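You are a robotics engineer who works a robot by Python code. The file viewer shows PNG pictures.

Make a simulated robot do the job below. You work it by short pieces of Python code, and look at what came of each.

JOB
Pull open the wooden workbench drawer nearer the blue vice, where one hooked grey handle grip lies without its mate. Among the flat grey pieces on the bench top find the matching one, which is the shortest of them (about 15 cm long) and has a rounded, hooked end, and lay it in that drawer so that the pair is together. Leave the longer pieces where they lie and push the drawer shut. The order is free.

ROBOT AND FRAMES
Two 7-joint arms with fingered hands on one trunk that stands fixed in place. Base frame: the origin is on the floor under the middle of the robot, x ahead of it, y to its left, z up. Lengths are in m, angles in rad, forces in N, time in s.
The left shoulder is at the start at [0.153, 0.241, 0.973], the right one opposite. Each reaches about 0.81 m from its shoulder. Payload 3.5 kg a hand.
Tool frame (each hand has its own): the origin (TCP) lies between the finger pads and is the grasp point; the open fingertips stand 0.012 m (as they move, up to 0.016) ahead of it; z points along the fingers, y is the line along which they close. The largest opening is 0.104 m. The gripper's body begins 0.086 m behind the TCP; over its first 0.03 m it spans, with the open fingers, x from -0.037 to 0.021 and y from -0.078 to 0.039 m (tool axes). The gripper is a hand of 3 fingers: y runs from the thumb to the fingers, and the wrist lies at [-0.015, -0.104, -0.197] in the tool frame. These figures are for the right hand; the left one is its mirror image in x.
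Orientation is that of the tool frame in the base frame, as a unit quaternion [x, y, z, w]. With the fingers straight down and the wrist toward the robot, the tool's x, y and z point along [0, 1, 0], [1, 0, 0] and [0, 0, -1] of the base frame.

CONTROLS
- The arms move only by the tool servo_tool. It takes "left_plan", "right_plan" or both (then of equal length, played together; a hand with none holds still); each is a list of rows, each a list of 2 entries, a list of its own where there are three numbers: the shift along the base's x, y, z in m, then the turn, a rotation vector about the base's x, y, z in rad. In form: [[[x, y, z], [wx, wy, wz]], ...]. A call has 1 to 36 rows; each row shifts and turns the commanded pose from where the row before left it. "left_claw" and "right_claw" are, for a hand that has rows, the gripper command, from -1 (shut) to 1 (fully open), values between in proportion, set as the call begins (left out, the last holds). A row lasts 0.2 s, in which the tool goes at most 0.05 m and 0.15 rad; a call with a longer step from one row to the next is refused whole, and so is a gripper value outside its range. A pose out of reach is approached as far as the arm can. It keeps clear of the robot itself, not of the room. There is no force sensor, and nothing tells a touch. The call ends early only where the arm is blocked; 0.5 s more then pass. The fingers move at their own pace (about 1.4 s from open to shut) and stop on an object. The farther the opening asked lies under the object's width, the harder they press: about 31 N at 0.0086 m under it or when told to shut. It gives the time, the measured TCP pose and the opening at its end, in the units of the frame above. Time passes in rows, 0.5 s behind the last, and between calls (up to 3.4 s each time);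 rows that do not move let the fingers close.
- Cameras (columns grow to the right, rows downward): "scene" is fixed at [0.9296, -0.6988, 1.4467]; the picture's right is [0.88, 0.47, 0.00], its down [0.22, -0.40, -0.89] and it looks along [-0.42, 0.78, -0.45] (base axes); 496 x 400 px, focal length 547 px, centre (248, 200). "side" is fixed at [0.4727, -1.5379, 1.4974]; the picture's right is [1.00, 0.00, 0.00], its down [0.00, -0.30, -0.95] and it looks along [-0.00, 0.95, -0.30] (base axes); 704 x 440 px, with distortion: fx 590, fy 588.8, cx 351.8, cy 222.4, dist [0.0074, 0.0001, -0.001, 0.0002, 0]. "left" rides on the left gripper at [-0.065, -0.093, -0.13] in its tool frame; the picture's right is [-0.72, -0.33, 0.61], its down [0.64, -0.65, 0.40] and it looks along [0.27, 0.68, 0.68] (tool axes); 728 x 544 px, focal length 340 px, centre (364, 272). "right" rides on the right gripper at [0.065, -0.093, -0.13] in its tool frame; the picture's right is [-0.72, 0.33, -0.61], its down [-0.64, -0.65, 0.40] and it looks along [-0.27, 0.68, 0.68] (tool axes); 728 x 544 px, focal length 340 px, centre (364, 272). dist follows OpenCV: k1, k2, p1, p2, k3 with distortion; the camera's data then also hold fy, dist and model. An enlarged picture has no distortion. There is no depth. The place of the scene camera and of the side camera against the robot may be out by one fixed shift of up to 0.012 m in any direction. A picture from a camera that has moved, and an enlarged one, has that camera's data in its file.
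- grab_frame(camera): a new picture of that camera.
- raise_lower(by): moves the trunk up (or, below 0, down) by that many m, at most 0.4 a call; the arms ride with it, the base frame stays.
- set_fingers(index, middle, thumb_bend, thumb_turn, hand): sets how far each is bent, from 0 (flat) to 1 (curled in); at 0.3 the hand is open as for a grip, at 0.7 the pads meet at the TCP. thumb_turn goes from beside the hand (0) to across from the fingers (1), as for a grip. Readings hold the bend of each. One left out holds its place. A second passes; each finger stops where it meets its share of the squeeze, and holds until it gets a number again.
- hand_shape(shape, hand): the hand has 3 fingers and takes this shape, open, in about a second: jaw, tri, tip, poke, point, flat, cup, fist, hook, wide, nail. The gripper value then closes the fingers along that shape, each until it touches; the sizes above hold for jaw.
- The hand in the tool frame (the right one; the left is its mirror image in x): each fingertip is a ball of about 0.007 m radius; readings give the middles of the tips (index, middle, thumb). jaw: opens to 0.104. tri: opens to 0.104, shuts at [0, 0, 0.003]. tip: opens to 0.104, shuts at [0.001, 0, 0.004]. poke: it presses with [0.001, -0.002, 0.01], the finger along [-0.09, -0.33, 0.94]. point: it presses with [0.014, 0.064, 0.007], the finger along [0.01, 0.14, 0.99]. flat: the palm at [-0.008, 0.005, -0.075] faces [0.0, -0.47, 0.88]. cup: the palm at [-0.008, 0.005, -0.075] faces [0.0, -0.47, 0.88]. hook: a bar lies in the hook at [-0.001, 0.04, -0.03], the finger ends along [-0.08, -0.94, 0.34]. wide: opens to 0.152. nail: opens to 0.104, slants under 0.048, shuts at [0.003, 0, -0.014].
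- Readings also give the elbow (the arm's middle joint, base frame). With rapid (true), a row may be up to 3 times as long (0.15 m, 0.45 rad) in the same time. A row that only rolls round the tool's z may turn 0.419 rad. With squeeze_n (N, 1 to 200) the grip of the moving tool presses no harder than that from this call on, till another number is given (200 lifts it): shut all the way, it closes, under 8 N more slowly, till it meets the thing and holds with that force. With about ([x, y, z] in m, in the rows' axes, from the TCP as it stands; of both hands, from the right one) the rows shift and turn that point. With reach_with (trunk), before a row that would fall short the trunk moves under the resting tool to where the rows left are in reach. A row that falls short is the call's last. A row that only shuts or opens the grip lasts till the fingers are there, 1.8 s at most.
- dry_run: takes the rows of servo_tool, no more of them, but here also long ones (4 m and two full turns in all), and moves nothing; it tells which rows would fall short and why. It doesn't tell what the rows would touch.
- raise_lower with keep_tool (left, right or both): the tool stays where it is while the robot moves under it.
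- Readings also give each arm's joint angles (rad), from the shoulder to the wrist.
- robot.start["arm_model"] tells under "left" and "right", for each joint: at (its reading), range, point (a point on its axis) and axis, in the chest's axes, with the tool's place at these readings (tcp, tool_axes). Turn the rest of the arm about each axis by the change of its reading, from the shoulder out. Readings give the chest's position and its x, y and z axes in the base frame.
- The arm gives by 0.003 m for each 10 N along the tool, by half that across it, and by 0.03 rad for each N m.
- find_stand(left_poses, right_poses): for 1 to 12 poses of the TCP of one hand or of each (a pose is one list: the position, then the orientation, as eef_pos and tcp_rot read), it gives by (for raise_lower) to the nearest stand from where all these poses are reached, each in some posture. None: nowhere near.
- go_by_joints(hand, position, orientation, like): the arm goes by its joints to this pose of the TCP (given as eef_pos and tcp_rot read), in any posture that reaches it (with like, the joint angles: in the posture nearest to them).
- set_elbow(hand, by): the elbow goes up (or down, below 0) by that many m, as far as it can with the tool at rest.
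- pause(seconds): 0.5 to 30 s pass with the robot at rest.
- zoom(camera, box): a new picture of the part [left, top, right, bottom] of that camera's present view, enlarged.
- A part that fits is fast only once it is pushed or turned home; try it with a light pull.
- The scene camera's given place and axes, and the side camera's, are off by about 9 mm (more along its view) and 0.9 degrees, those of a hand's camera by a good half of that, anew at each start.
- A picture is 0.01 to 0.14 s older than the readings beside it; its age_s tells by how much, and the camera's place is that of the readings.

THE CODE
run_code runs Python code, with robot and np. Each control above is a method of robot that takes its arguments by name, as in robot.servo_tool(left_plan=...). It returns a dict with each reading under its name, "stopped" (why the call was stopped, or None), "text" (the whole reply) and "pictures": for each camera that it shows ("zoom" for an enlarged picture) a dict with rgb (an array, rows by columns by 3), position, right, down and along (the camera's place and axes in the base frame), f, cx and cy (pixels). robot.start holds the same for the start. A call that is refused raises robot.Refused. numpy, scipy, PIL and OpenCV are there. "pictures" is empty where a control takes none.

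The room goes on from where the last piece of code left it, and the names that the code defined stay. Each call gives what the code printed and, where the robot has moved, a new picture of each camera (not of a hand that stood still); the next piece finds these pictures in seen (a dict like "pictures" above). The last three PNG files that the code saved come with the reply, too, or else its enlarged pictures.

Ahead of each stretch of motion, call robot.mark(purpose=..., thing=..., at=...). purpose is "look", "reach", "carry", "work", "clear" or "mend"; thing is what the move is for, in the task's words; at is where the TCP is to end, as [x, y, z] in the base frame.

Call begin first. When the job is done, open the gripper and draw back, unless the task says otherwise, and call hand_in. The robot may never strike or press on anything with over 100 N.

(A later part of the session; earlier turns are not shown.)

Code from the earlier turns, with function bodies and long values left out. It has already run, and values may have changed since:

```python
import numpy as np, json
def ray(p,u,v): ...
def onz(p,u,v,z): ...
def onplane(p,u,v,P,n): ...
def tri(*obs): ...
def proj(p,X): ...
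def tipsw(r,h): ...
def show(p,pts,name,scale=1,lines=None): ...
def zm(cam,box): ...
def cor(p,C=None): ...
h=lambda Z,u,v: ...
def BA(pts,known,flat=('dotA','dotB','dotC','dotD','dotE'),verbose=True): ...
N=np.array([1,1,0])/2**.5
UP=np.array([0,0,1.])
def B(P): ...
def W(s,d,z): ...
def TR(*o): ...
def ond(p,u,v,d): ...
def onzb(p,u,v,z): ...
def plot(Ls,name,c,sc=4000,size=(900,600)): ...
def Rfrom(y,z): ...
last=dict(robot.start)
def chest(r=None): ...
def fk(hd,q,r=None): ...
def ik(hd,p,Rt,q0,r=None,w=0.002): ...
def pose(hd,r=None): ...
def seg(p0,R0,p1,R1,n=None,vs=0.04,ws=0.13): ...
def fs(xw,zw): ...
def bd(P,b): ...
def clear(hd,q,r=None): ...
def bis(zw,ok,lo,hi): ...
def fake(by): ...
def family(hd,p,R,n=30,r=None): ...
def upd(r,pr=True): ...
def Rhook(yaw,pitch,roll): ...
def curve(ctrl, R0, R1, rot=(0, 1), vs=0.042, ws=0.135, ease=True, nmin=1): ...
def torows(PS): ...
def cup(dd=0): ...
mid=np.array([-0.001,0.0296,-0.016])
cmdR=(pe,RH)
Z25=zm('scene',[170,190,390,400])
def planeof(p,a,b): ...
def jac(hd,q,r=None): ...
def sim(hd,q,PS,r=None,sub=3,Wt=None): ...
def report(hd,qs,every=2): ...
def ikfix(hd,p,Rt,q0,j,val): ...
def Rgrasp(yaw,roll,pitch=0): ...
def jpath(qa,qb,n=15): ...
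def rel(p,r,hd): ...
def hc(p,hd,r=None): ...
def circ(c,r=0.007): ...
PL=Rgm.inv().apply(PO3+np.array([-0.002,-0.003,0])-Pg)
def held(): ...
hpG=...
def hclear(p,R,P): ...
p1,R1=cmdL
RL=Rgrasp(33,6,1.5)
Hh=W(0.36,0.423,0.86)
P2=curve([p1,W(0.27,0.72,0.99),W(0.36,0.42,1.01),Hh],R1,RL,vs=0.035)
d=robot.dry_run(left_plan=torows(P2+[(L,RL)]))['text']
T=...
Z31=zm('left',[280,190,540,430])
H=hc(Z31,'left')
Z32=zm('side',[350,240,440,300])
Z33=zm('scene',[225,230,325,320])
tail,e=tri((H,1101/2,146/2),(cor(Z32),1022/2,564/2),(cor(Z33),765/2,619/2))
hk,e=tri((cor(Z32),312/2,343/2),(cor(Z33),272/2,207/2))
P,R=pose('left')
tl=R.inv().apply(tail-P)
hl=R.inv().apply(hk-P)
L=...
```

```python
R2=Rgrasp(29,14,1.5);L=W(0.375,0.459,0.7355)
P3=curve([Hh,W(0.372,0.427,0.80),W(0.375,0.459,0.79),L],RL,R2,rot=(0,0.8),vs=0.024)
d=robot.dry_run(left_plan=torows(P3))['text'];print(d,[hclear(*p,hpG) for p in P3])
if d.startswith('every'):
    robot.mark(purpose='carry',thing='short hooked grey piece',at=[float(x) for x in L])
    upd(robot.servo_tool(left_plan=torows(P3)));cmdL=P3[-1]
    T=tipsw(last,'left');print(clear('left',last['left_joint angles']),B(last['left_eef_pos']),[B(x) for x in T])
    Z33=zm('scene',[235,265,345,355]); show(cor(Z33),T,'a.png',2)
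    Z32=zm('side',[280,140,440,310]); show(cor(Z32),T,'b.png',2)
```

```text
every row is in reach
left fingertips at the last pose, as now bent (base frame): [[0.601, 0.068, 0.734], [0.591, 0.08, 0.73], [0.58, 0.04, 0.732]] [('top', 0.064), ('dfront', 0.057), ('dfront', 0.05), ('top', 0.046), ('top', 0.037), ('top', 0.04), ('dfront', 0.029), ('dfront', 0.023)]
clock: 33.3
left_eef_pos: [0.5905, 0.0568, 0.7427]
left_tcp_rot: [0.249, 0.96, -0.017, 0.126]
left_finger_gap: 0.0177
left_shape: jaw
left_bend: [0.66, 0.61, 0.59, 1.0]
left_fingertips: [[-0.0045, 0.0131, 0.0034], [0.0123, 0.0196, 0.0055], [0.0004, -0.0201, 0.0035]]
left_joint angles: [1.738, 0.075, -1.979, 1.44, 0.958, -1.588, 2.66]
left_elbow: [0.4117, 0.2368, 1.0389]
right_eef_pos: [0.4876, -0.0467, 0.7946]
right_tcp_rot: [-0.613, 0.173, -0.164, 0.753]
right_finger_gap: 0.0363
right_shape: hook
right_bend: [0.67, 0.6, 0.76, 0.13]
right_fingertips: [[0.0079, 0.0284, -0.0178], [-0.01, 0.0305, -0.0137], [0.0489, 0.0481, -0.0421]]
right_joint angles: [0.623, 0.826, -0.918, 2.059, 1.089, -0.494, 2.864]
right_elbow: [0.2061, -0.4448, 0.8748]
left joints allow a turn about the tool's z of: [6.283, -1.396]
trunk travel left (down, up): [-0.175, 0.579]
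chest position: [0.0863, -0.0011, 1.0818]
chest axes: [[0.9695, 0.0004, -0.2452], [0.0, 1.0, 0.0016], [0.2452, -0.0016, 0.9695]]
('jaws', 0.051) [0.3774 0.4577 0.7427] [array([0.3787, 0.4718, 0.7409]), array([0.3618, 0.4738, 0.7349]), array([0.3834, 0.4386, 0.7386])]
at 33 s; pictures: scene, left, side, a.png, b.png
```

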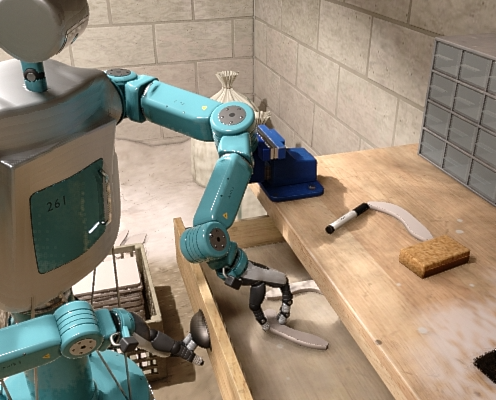

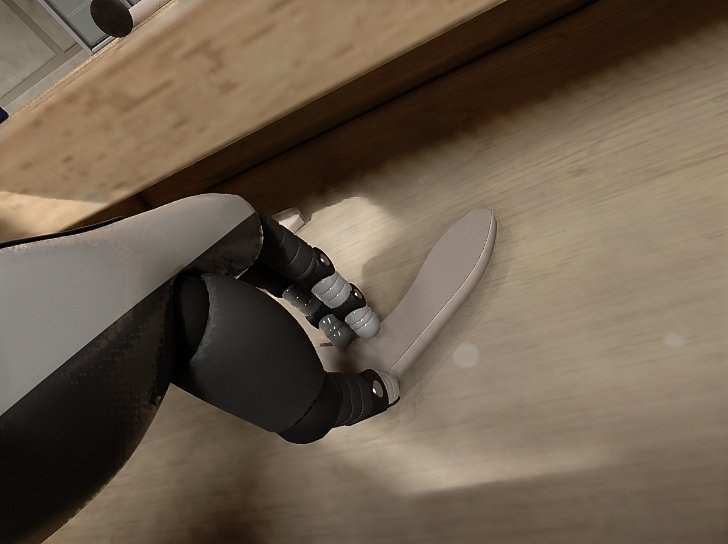

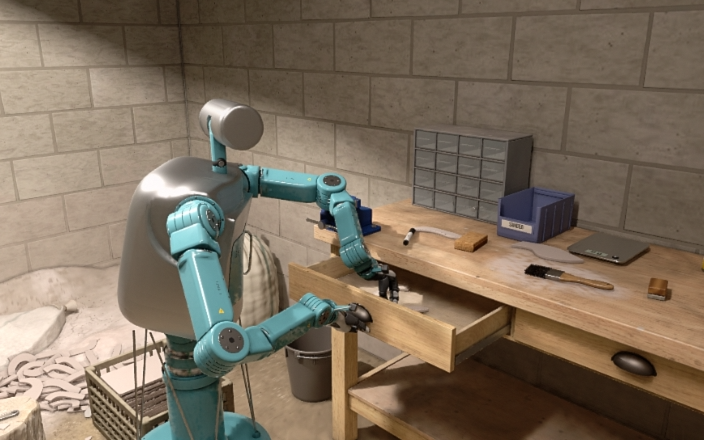

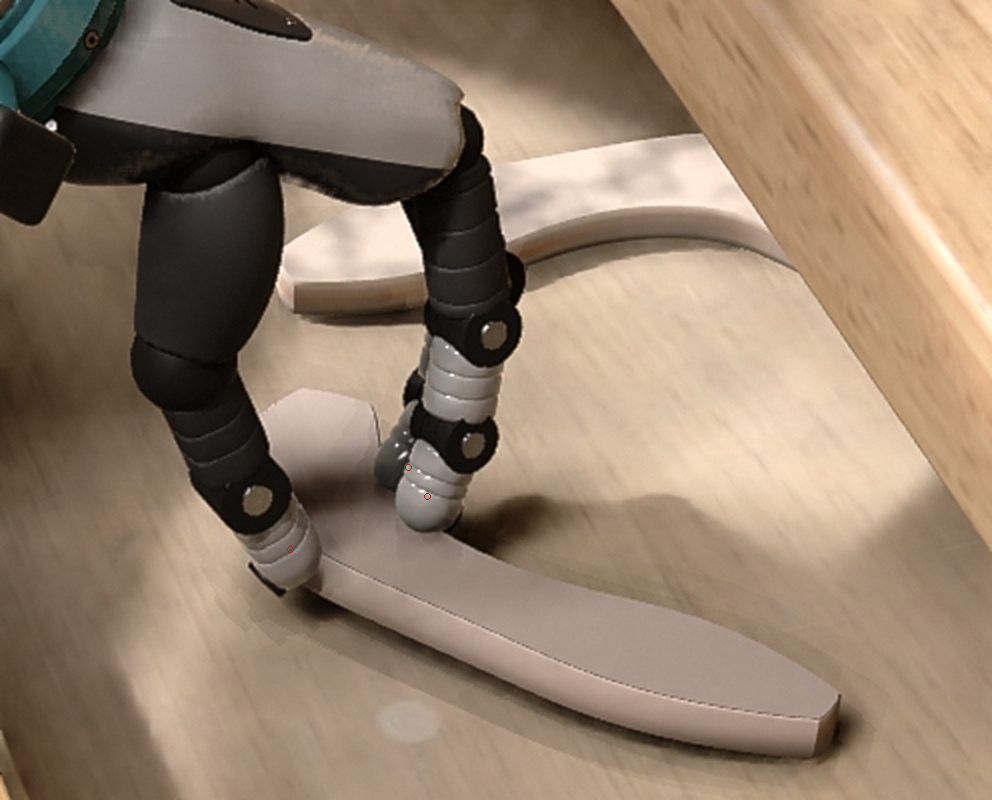

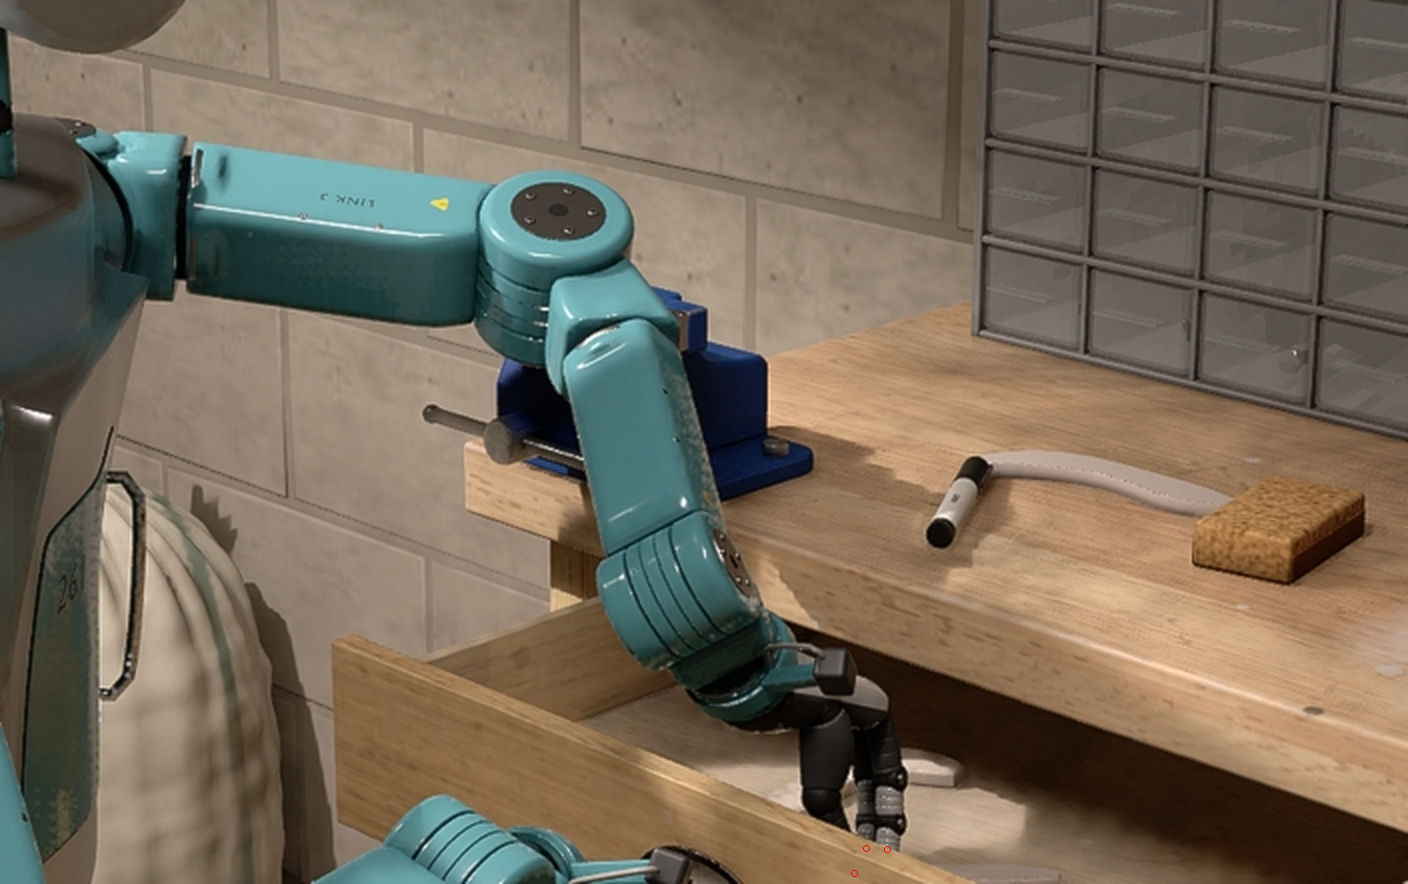

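```python
robot.mark(purpose='mend',thing='left elbow clear of the vice',at=[float(x) for x in L])
upd(robot.set_elbow(hand='left',by=0.07))
T=tipsw(last,'left');print(clear('left',last['left_joint angles']),B(last['left_eef_pos']),[B(x) for x in T])
Z33=zm('scene',[235,265,345,355]); show(cor(Z33),T,'a.png',2)
Z32=zm('side',[280,140,440,310]); show(cor(Z32),T,'b.png',2)
```

```text
clock: 34.5
left_eef_pos: [0.5895, 0.0582, 0.7404]
left_tcp_rot: [0.249, 0.961, -0.017, 0.122]
left_finger_gap: 0.0129
left_shape: jaw
left_bend: [0.74, 0.63, 0.62, 1.0]
left_fingertips: [[-0.0047, -0.0049, -0.0024], [0.011, 0.0161, 0.0037], [-0.0019, -0.0147, 0.0017]]
left_joint angles: [1.993, -0.091, -2.342, 1.45, 1.292, -1.304, 2.801]
left_elbow: [0.4073, 0.1936, 1.1057]
right_eef_pos: [0.487, -0.0459, 0.7929]
right_tcp_rot: [-0.616, 0.174, -0.161, 0.751]
right_finger_gap: 0.0357
right_shape: hook
right_bend: [0.69, 0.6, 0.76, 0.13]
right_fingertips: [[0.0082, 0.0268, -0.0185], [-0.01, 0.0305, -0.0137], [0.0489, 0.0481, -0.0421]]
right_joint angles: [0.623, 0.831, -0.913, 2.073, 1.082, -0.508, 2.88]
right_elbow: [0.2062, -0.4489, 0.8744]
trunk travel left (down, up): [-0.175, 0.579]
chest position: [0.0891, -0.0006, 1.08]
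chest axes: [[0.9682, 0.0, -0.2501], [0.0, 1.0, -0.0002], [0.2501, 0.0002, 0.9682]]
('dfront', 0.099) [0.3757 0.458  0.7404] [array([0.3809, 0.4543, 0.7437]), array([0.3618, 0.4709, 0.7346]), array([0.3819, 0.4445, 0.7388])]
at 35 s; pictures: scene, left, side, a.png, b.png
```

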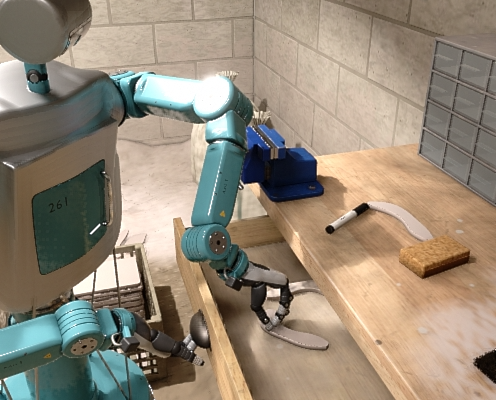

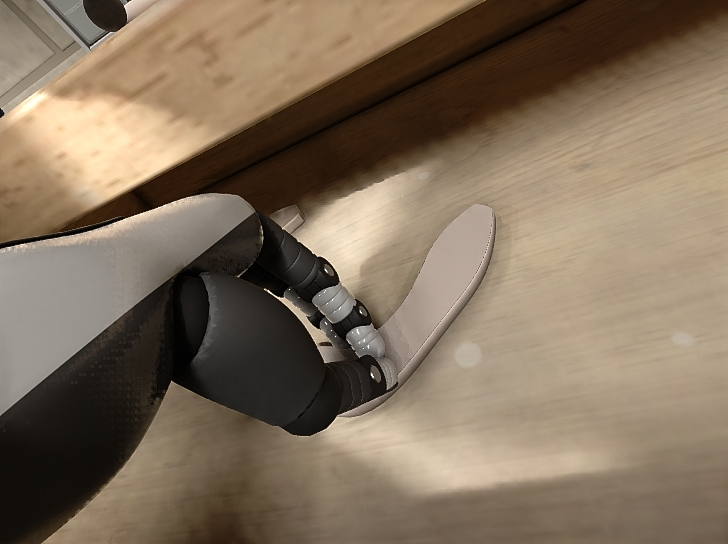

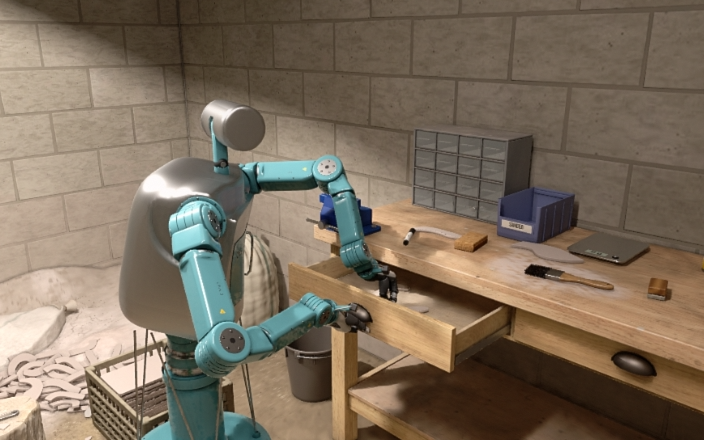

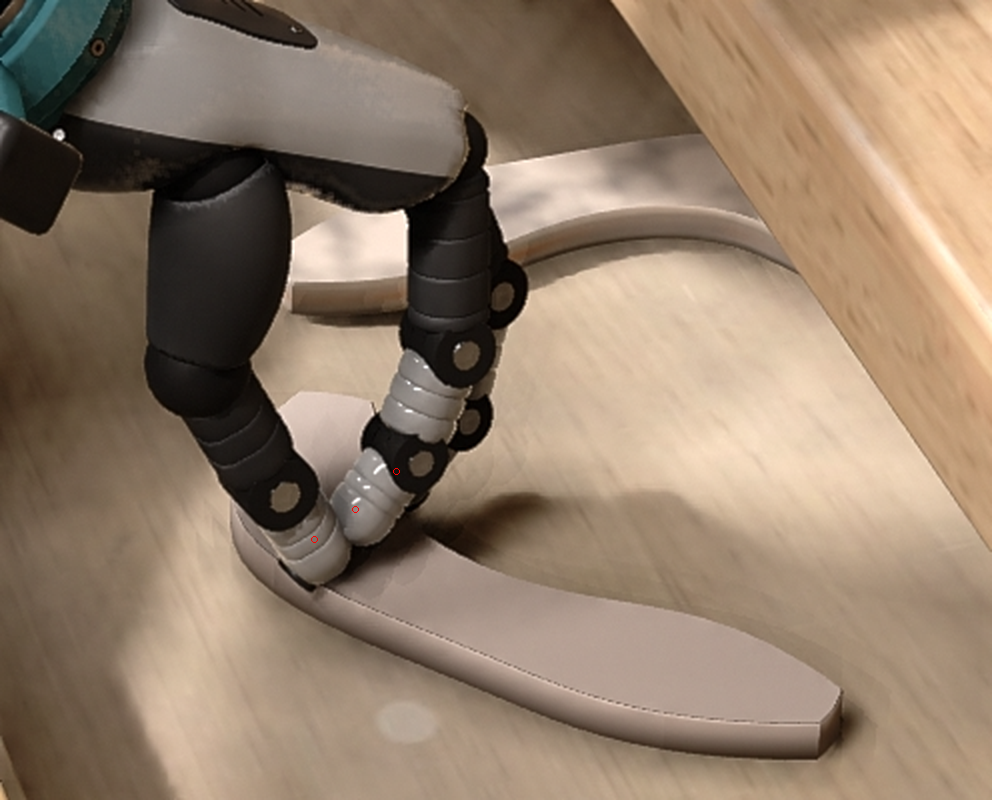

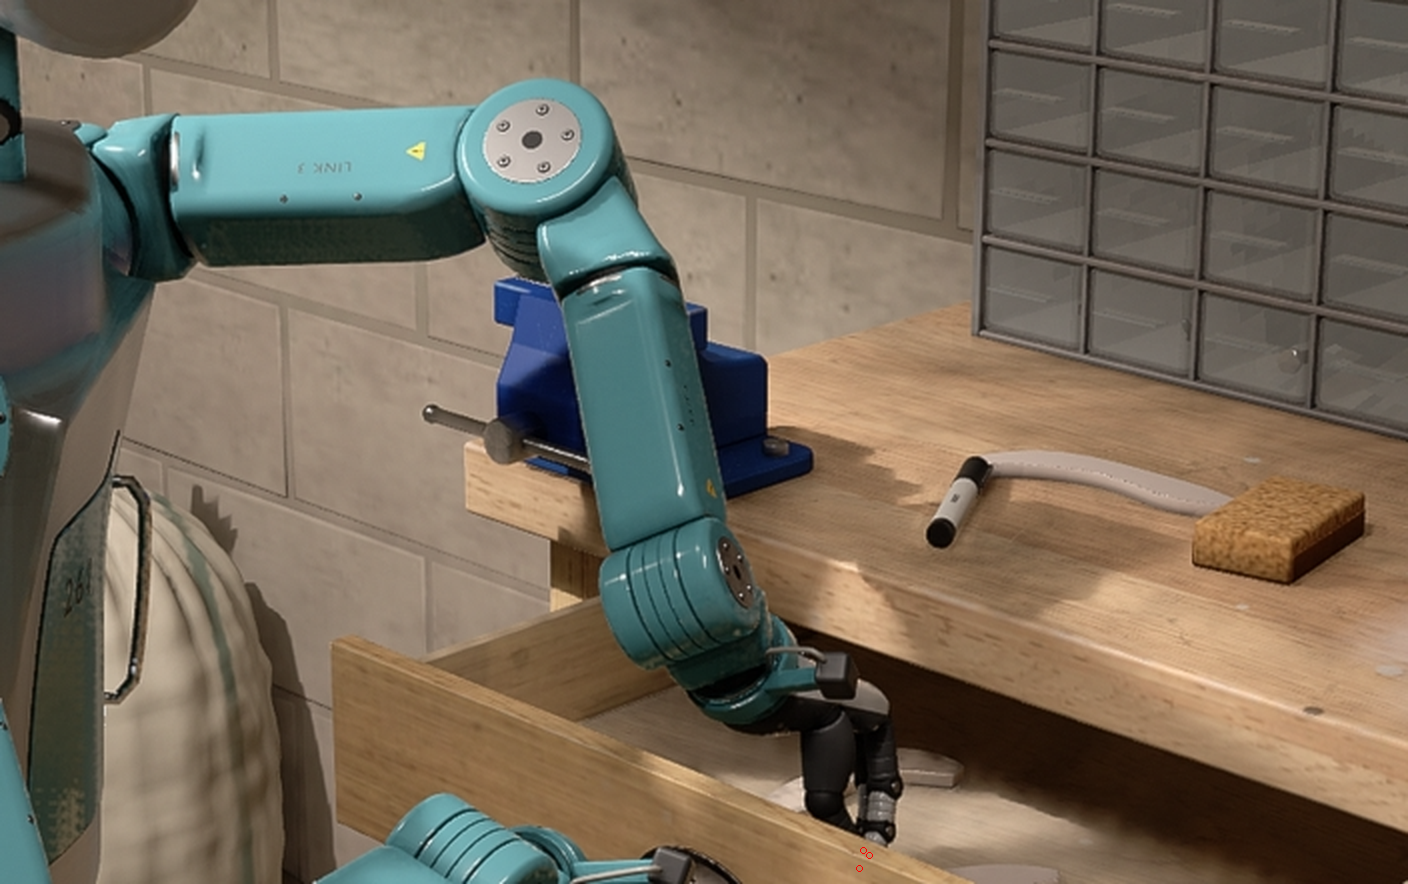

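```python
p1,R1=pose('left')
Lend=W(0.36,0.40,0.975);Rend=Rgrasp(33,6,1.5)
PS=[(p1,R1),(p1+UP*0.008,R1)]+curve([p1+UP*0.008,W(0.375,0.44,0.79),W(0.372,0.43,0.88),Lend],R1,Rend,rot=(0.2,1),vs=0.033)[1:]
hpO=np.vstack([hpG,[[0,0.074,-0.04],[0,0.068,0.005],[0,-0.068,0.005]]])
print([hclear(*p,hpO) for p in PS]);report('left',sim('left',last['left_joint angles'],PS),3)
d=robot.dry_run(left_plan=torows(PS))['text'];print(d)
if d.startswith('every'):
    robot.mark(purpose='clear',thing='short hooked grey piece',at=[float(x) for x in Lend])
    upd(robot.servo_tool(left_plan=torows(PS),left_claw=1.0));cmdL=PS[-1]
    print(clear('left',last['left_joint angles']),B(last['left_eef_pos']),[B(x) for x in tipsw(last,'right')])
    Z33=zm('scene',[170,200,390,400]); show(cor(Z33),tipsw(last,'right'),'a.png',2,cup(0.26))
```

```text
[('dfront', 0.025), ('dfront', 0.031), ('top', 0.027), ('top', 0.02), ('top', 0.026), ('dfront', 0.03), ('top', 0.041), ('top', 0.056), ('top', 0.08), ('top', 0.102), ('top', 0.113)]
0 [ 1.99 -0.09 -2.34  1.45  1.29 -1.3   2.8 ] [0.406 0.192 1.105] ('dfront', 0.099)
3 [ 2.12 -0.07 -2.27  1.54  1.38 -1.37  2.76] [0.4   0.198 1.144] ('jaws', 0.14)
6 [ 2.29 -0.03 -2.14  1.59  1.55 -1.49  2.59] [0.383 0.206 1.198] ('jaws', 0.192)
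9 [ 2.44 -0.02 -2.02  1.57  1.69 -1.62  2.44] [0.362 0.209 1.239] ('jaws', 0.224)
10 [ 2.46 -0.01 -2.    1.56  1.71 -1.64  2.42] [0.358 0.209 1.244] ('jaws', 0.227)
every row is in reach
left fingertips at the last pose, as now bent (base frame): [[0.539, 0.024, 0.973], [0.538, 0.05, 0.966], [0.531, 0.016, 0.968]]
clock: 37.7
left_eef_pos: [0.5373, 0.029, 0.9685]
left_tcp_rot: [0.28, 0.959, -0.004, 0.054]
left_finger_gap: 0.102
left_shape: jaw
left_bend: [0.31, 0.3, 0.3, 0.97]
left_fingertips: [[-0.0063, 0.0574, 0.0025], [0.0103, 0.0598, 0.0039], [0.0, -0.0581, 0.0017]]
left_joint angles: [2.334, 0.023, -1.887, 1.569, 1.592, -1.754, 2.452]
left_elbow: [0.3729, 0.2173, 1.2219]
right_eef_pos: [0.4875, -0.0461, 0.7931]
right_tcp_rot: [-0.616, 0.175, -0.161, 0.751]
right_finger_gap: 0.0362
right_shape: hook
right_bend: [0.68, 0.6, 0.76, 0.13]
right_fingertips: [[0.0081, 0.0282, -0.0187], [-0.0109, 0.0315, -0.0135], [0.0489, 0.0481, -0.0421]]
right_joint angles: [0.621, 0.829, -0.922, 2.058, 1.093, -0.497, 2.864]
right_elbow: [0.2035, -0.4479, 0.8798]
left joints allow a turn about the tool's z of: [4.712, -1.222]
trunk travel left (down, up): [-0.175, 0.579]
chest position: [0.0891, -0.0007, 1.0846]
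chest axes: [[0.9693, -0.0001, -0.246], [0.0, 1.0, -0.0003], [0.246, 0.0003, 0.9693]]
('jaws', 0.211) [0.3594 0.4004 0.9685] [array([0.3872, 0.3013, 0.7615]), array([0.3672, 0.3009, 0.7605]), array([0.4304, 0.2947, 0.7352])]
at 38 s; pictures: scene, left, side, a.png
```

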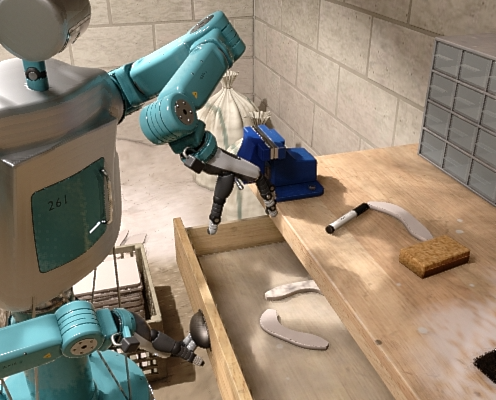

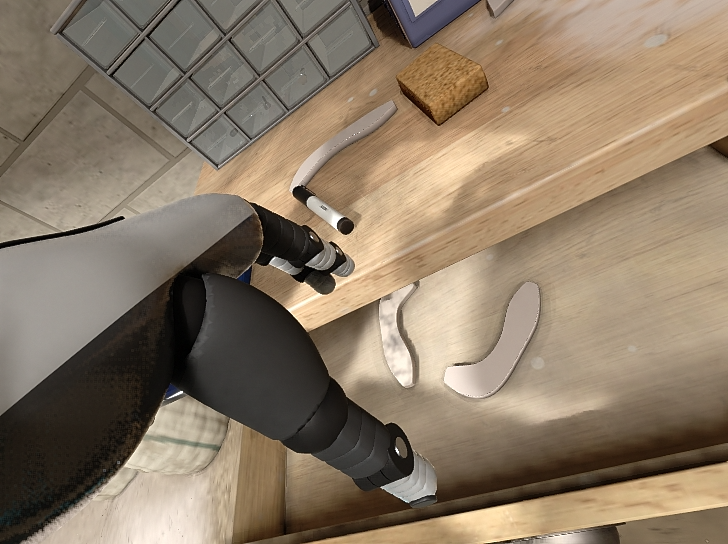

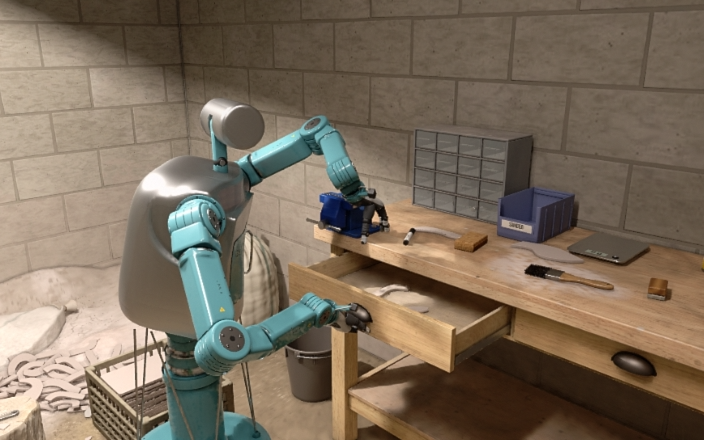

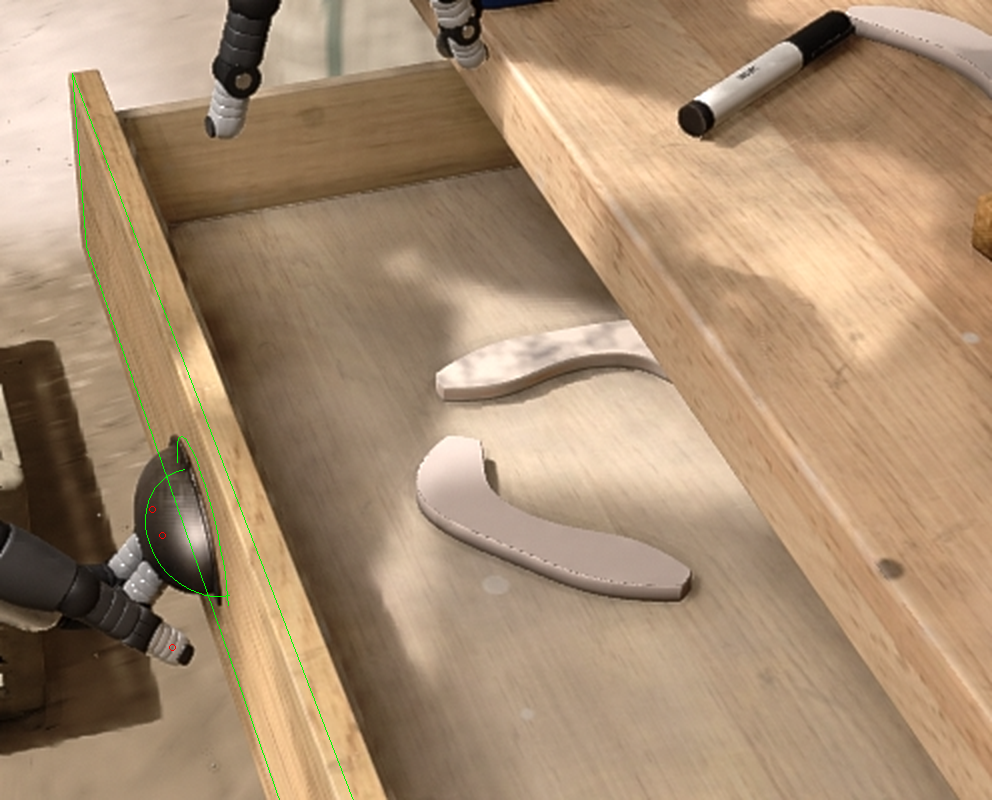

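```python
p1,RH=cmdR
tipd=B(p1+RH.apply(mid));print(tipd)
total=0.5745-tipd[1]
steps=np.array([0.005,0.007,0.012,0.018]+[0.023]*8+[0.018,0.013,0.008,0.005,0.003]);steps*=total/steps.sum()
rows=[[[float(x) for x in N*s],[0,0,0]] for s in steps]
pe=p1+N*total
print(B(pe+RH.apply([0.065,-0.093,-0.13])))
d=robot.dry_run(right_plan=rows+[[[float(x) for x in N*0.008],[0,0,0]]])['text'];print(d)
if d.startswith('every'):
    robot.mark(purpose='work',thing='drawer nearer the vice (push shut)',at=[float(x) for x in pe])
    upd(robot.servo_tool(right_plan=rows));cmdR=(pe,RH)
    T=tipsw(last,'right');print([B(x) for x in T],B(pe),B(last['right_eef_pos']))
    Z34=zm('side',[470,290,560,360]); show(cor(Z34),[],'a.png',1,cup(0))
    Z23=zm('scene',[270,280,360,370]); show(cor(Z23),T,'b.png',2,cup())
```

```text
[0.3792 0.3002 0.7602]
[0.4891 0.4693 0.8564]
every row is in reach
right fingertips at the last pose, as now bent (base frame): [[0.686, 0.137, 0.761], [0.672, 0.151, 0.76], [0.713, 0.102, 0.734]]
clock: 41.5
left_eef_pos: [0.5373, 0.0289, 0.9694]
left_tcp_rot: [0.28, 0.959, -0.004, 0.054]
left_finger_gap: 0.102
left_shape: jaw
left_bend: [0.31, 0.3, 0.3, 0.97]
left_fingertips: [[-0.0063, 0.0574, 0.0025], [0.0103, 0.0598, 0.0039], [0.0, -0.0581, 0.0017]]
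left_joint angles: [2.34, 0.024, -1.881, 1.571, 1.595, -1.759, 2.45]
left_elbow: [0.3759, 0.2192, 1.2167]
right_eef_pos: [0.679, 0.146, 0.7915]
right_tcp_rot: [-0.622, 0.179, -0.157, 0.746]
right_finger_gap: 0.0356
right_shape: hook
right_bend: [0.69, 0.6, 0.76, 0.13]
right_fingertips: [[0.0076, 0.0269, -0.0181], [-0.0101, 0.0301, -0.0131], [0.0489, 0.0481, -0.0421]]
right_joint angles: [1.131, -0.04, -0.939, 0.874, 1.368, -0.602, 2.389]
right_elbow: [0.3474, -0.205, 0.8959]
right joints allow a turn about the tool's z of: [0.349, -1.047]
trunk travel left (down, up): [-0.175, 0.579]
chest position: [0.0886, -0.0003, 1.0804]
chest axes: [[0.9687, 0.0001, -0.2483], [0.0, 1.0, 0.0002], [0.2483, -0.0002, 0.9687]]
[array([0.3862, 0.5722, 0.7615]), array([0.3676, 0.5719, 0.7605]), array([0.4299, 0.5649, 0.7338])] [0.379  0.5856 0.792 ] [0.3769 0.5834 0.7915]
at 41 s; pictures: scene, right, side, a.png, b.png
```

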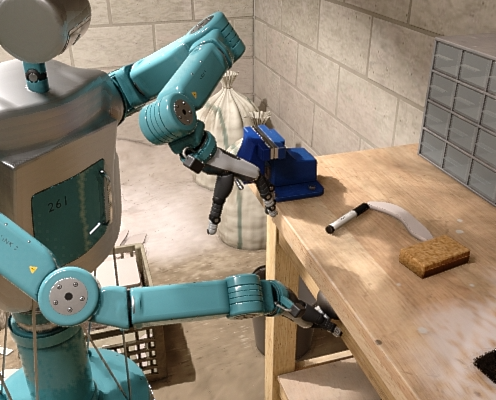

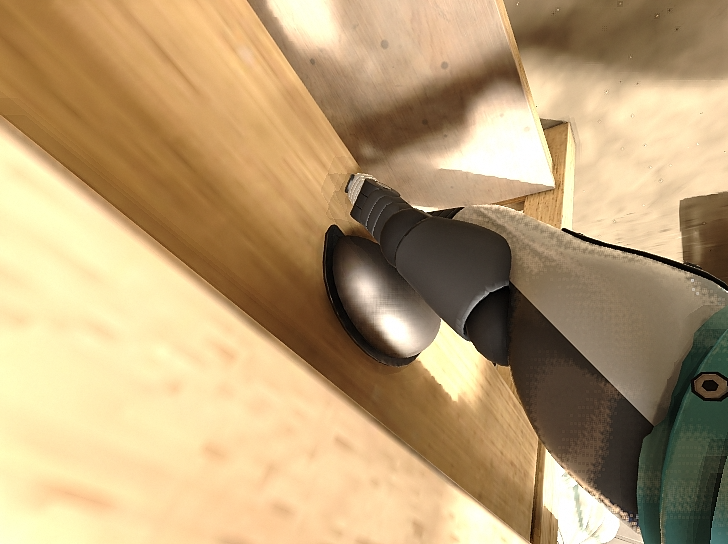

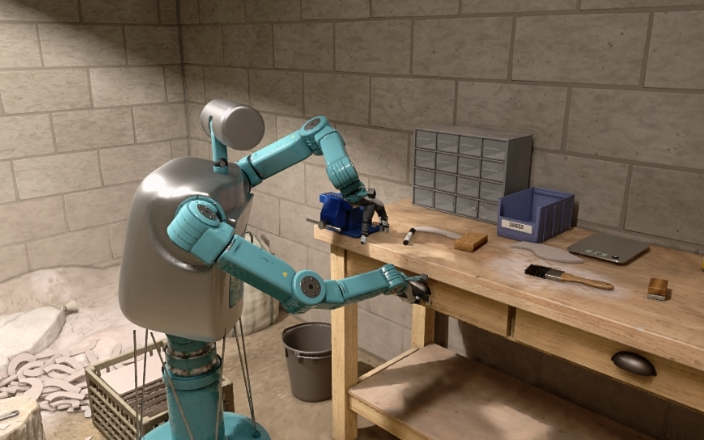

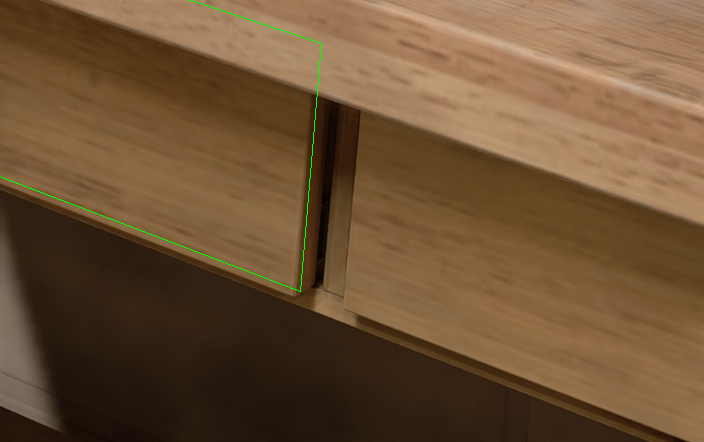

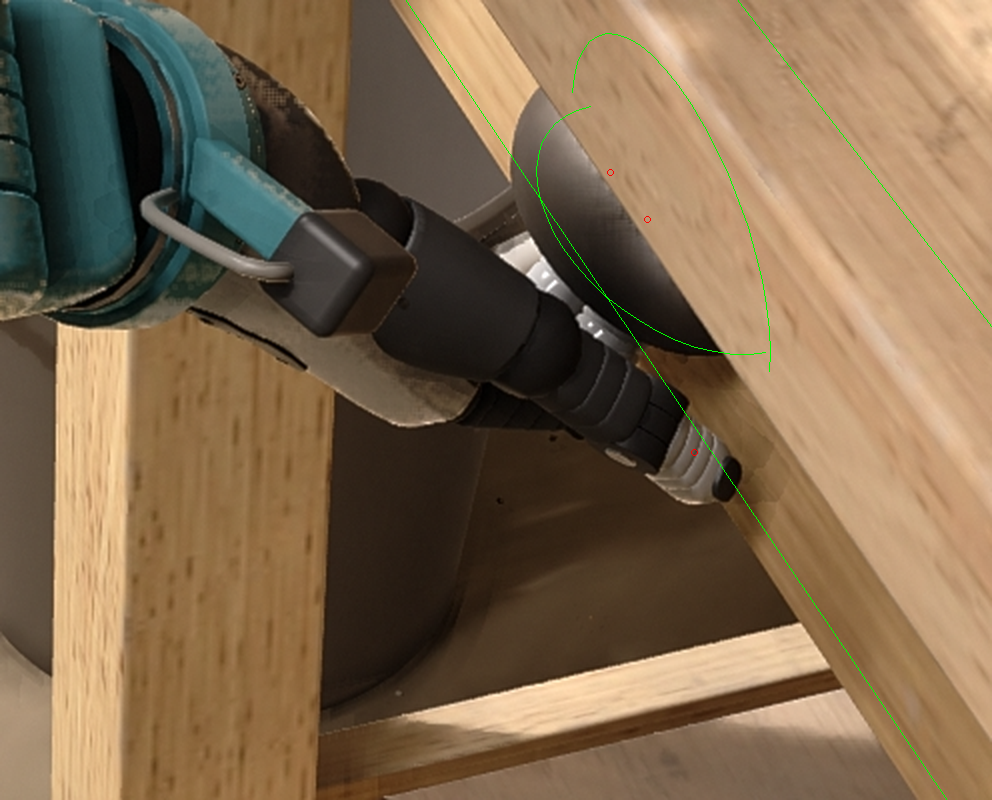

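```python
p1,RH=cmdR
pe=p1+N*0.0072
robot.mark(purpose='work',thing='drawer nearer the vice (push shut)',at=[float(x) for x in pe])
upd(robot.servo_tool(right_plan=[[[float(x) for x in N*s],[0,0,0]] for s in (0.003,0.0027,0.0015)]),False);cmdR=(pe,RH)
T=tipsw(last,'right');print(last['stopped'],[B(x) for x in T],B(pe),B(last['right_eef_pos']),last['right_joint angles'])
Z34=zm('side',[470,290,560,360]); show(cor(Z34),[],'a.png',1,cup(0))
Z23=zm('scene',[270,280,360,370]); show(cor(Z23),T,'b.png',2,cup())
```

```text
None [array([0.3868, 0.5774, 0.7604]), array([0.3682, 0.577 , 0.7593]), array([0.4305, 0.5703, 0.7326])] [0.379  0.5928 0.792 ] [0.3775 0.5886 0.7903] [1.182, -0.049, -1.025, 0.817, 1.477, -0.56, 2.363]
at 42 s; pictures: scene, right, side, a.png, b.png
```

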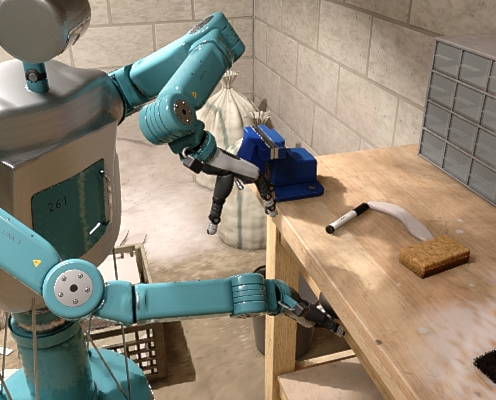

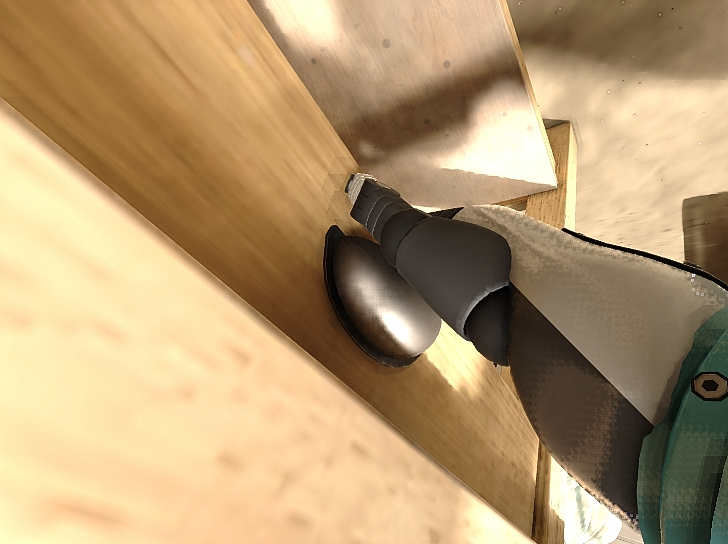

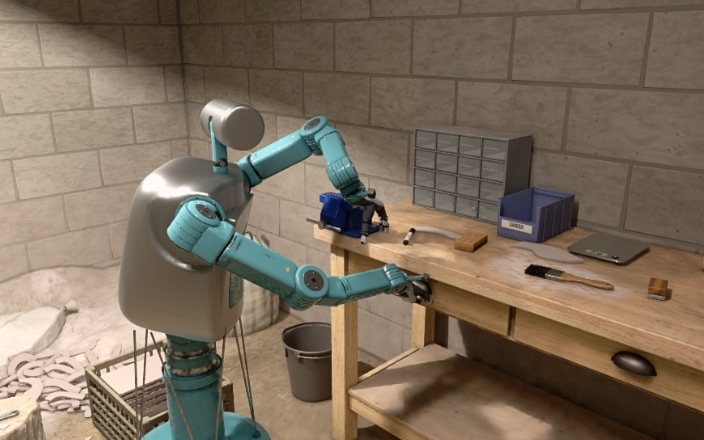

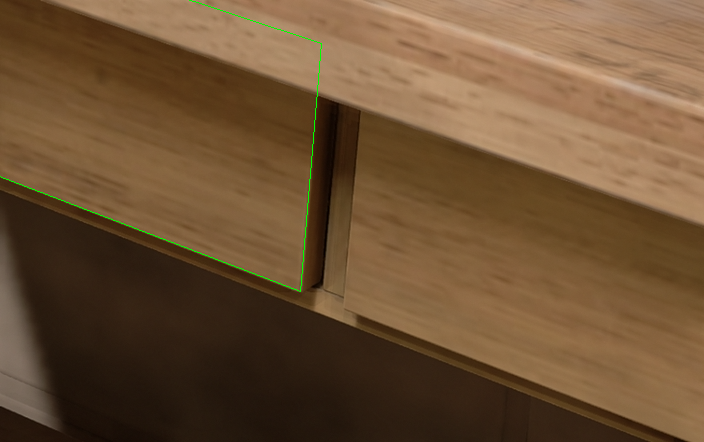

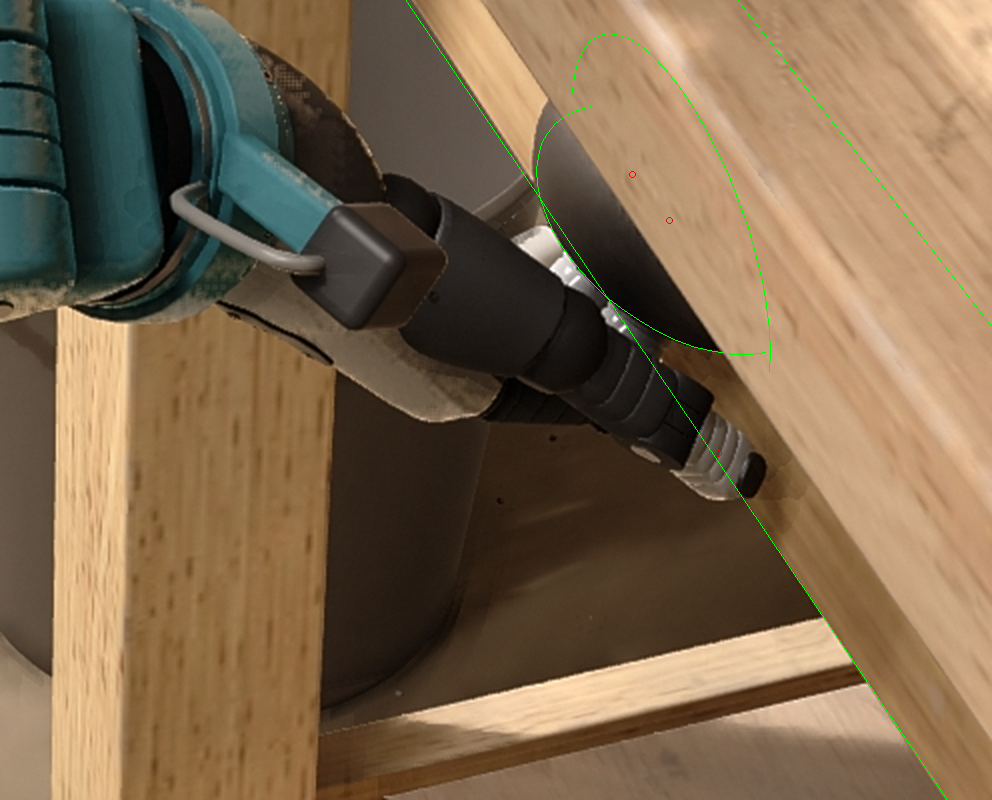

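```python
p1,RH=cmdR
offs=[(0,0),(-0.0055,-0.002),(-0.0085,-0.009),(-0.009,-0.021),(-0.012,-0.032),(-0.028,-0.037),(-0.05,-0.038)]
PS=[(p1+N*a+UP*b,RH) for a,b in offs]
pend=p1-N*0.17-UP*0.01
robot.mark(purpose='clear',thing='cup pull of the drawer nearer the vice',at=[float(x) for x in pend])
upd(robot.servo_tool(right_plan=torows(PS)),False);print(last['stopped'],[B(x) for x in tipsw(last,'right')])
if last['stopped'] is None:
    PS2=curve([PS[-1][0],p1-N*0.11-UP*0.038,pend],RH,Rhook(12,5,-10),vs=0.035)
    upd(robot.servo_tool(right_plan=torows(PS2),right_claw=1.0));cmdR=PS2[-1]
Z34=zm('side',[300,190,704,400]); show(cor(Z34),[],'a.png',2,cup(0))
Z35=zm('scene',[215,110,496,340]); show(cor(Z35),[],'b.png',2)
Z36=zm('side',[470,290,560,360]); show(cor(Z36),[],'c.png',1,cup(0))
```

```text
None [array([0.3897, 0.5311, 0.7224]), array([0.3702, 0.5317, 0.7225]), array([0.4327, 0.5244, 0.6961])]
clock: 45.6
left_eef_pos: [0.5377, 0.0291, 0.9692]
left_tcp_rot: [0.28, 0.959, -0.004, 0.054]
left_finger_gap: 0.102
left_shape: jaw
left_bend: [0.31, 0.3, 0.3, 0.97]
left_fingertips: [[-0.0063, 0.0574, 0.0025], [0.0103, 0.0598, 0.0039], [0.0, -0.0581, 0.0017]]
left_joint angles: [2.342, 0.024, -1.881, 1.571, 1.597, -1.759, 2.45]
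left_elbow: [0.3777, 0.2209, 1.22]
right_eef_pos: [0.5665, 0.0306, 0.7836]
right_tcp_rot: [-0.662, 0.133, -0.272, 0.685]
right_finger_gap: 0.04
right_shape: hook
right_bend: [0.6, 0.53, 0.76, 0.13]
right_fingertips: [[0.0073, 0.0327, -0.0161], [-0.0096, 0.0371, -0.0098], [0.0489, 0.0481, -0.0421]]
right_joint angles: [0.646, 0.353, -0.805, 1.838, 0.529, -0.815, 2.948]
right_elbow: [0.2392, -0.3228, 0.8161]
right joints allow a turn about the tool's z of: [2.269, -1.222]
trunk travel left (down, up): [-0.175, 0.579]
chest position: [0.0892, -0.0005, 1.0809]
chest axes: [[0.9685, -0.0001, -0.2491], [0.0, 1.0, 0.0], [0.2491, 0.0, 0.9685]]
at 46 s; pictures: scene, right, side, a.png, b.png, c.png
```

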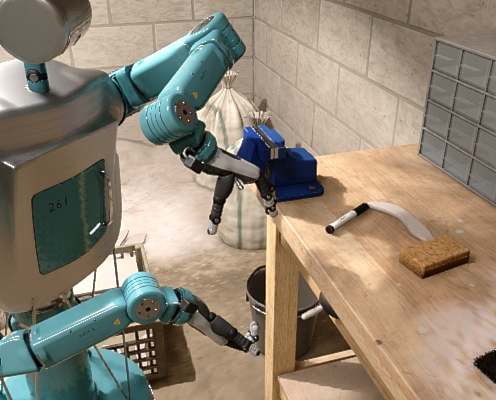

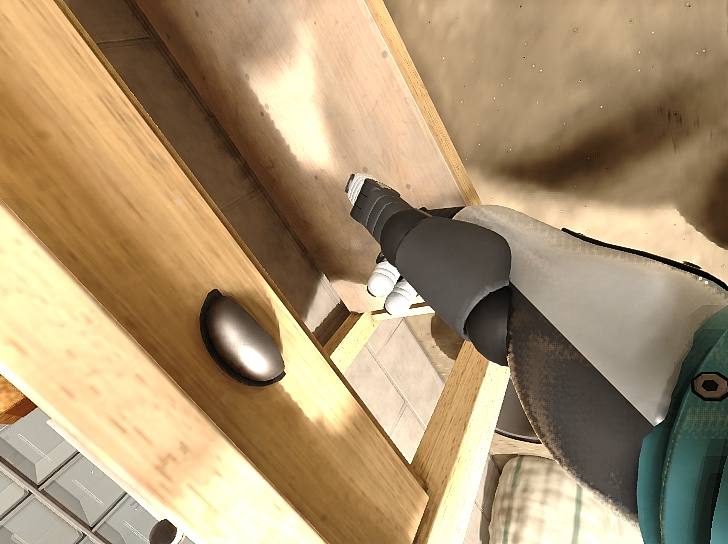

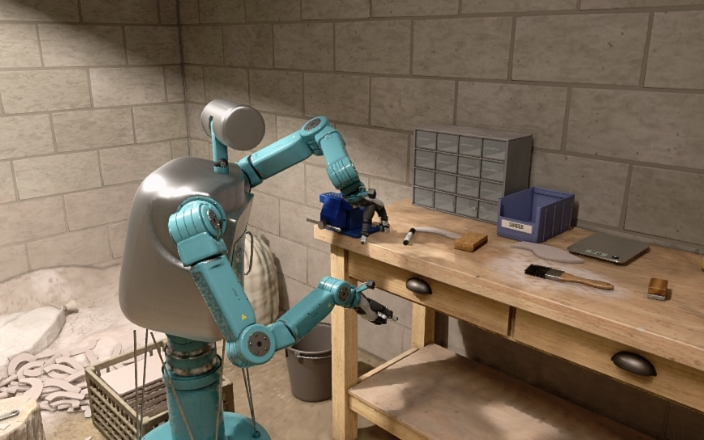

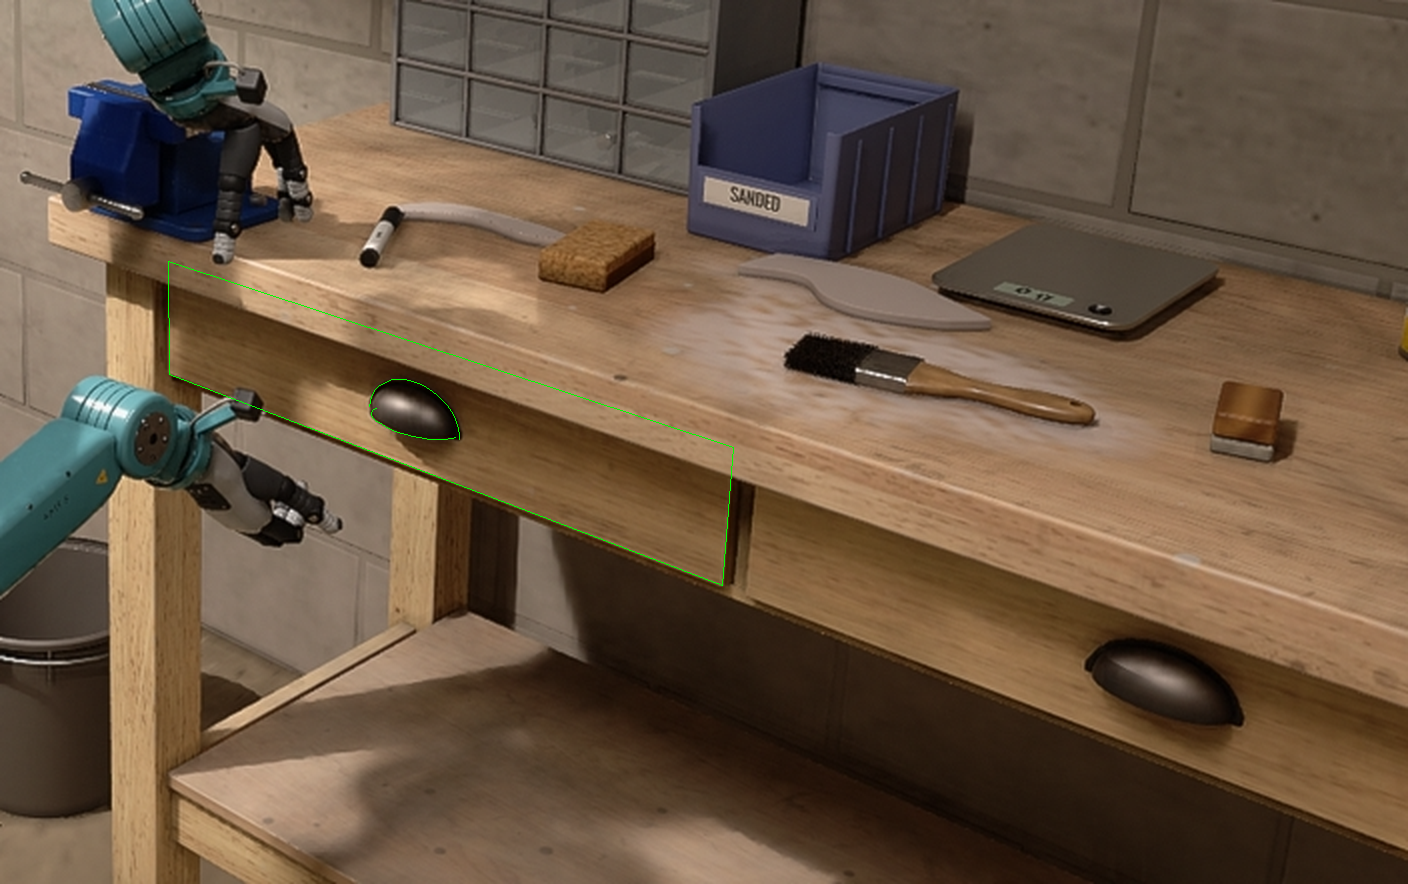

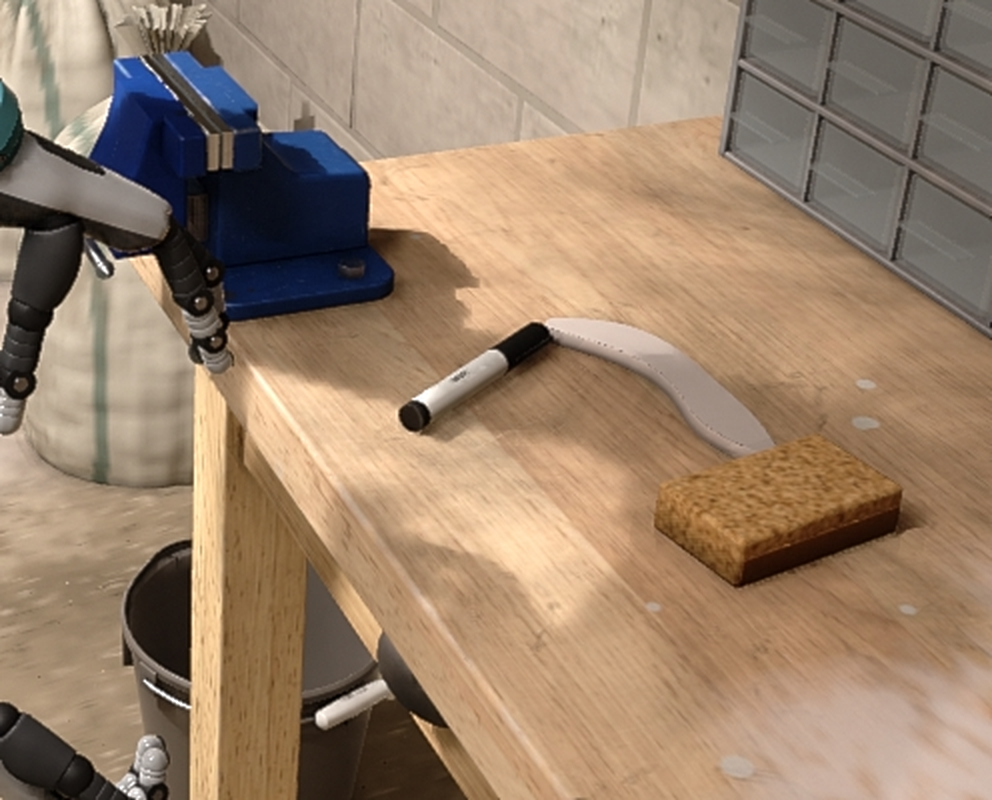

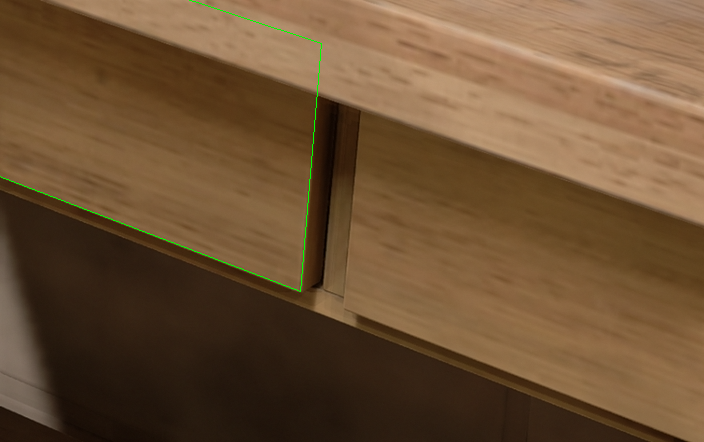

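Request:
hand_in()

```text
Handed in.
```

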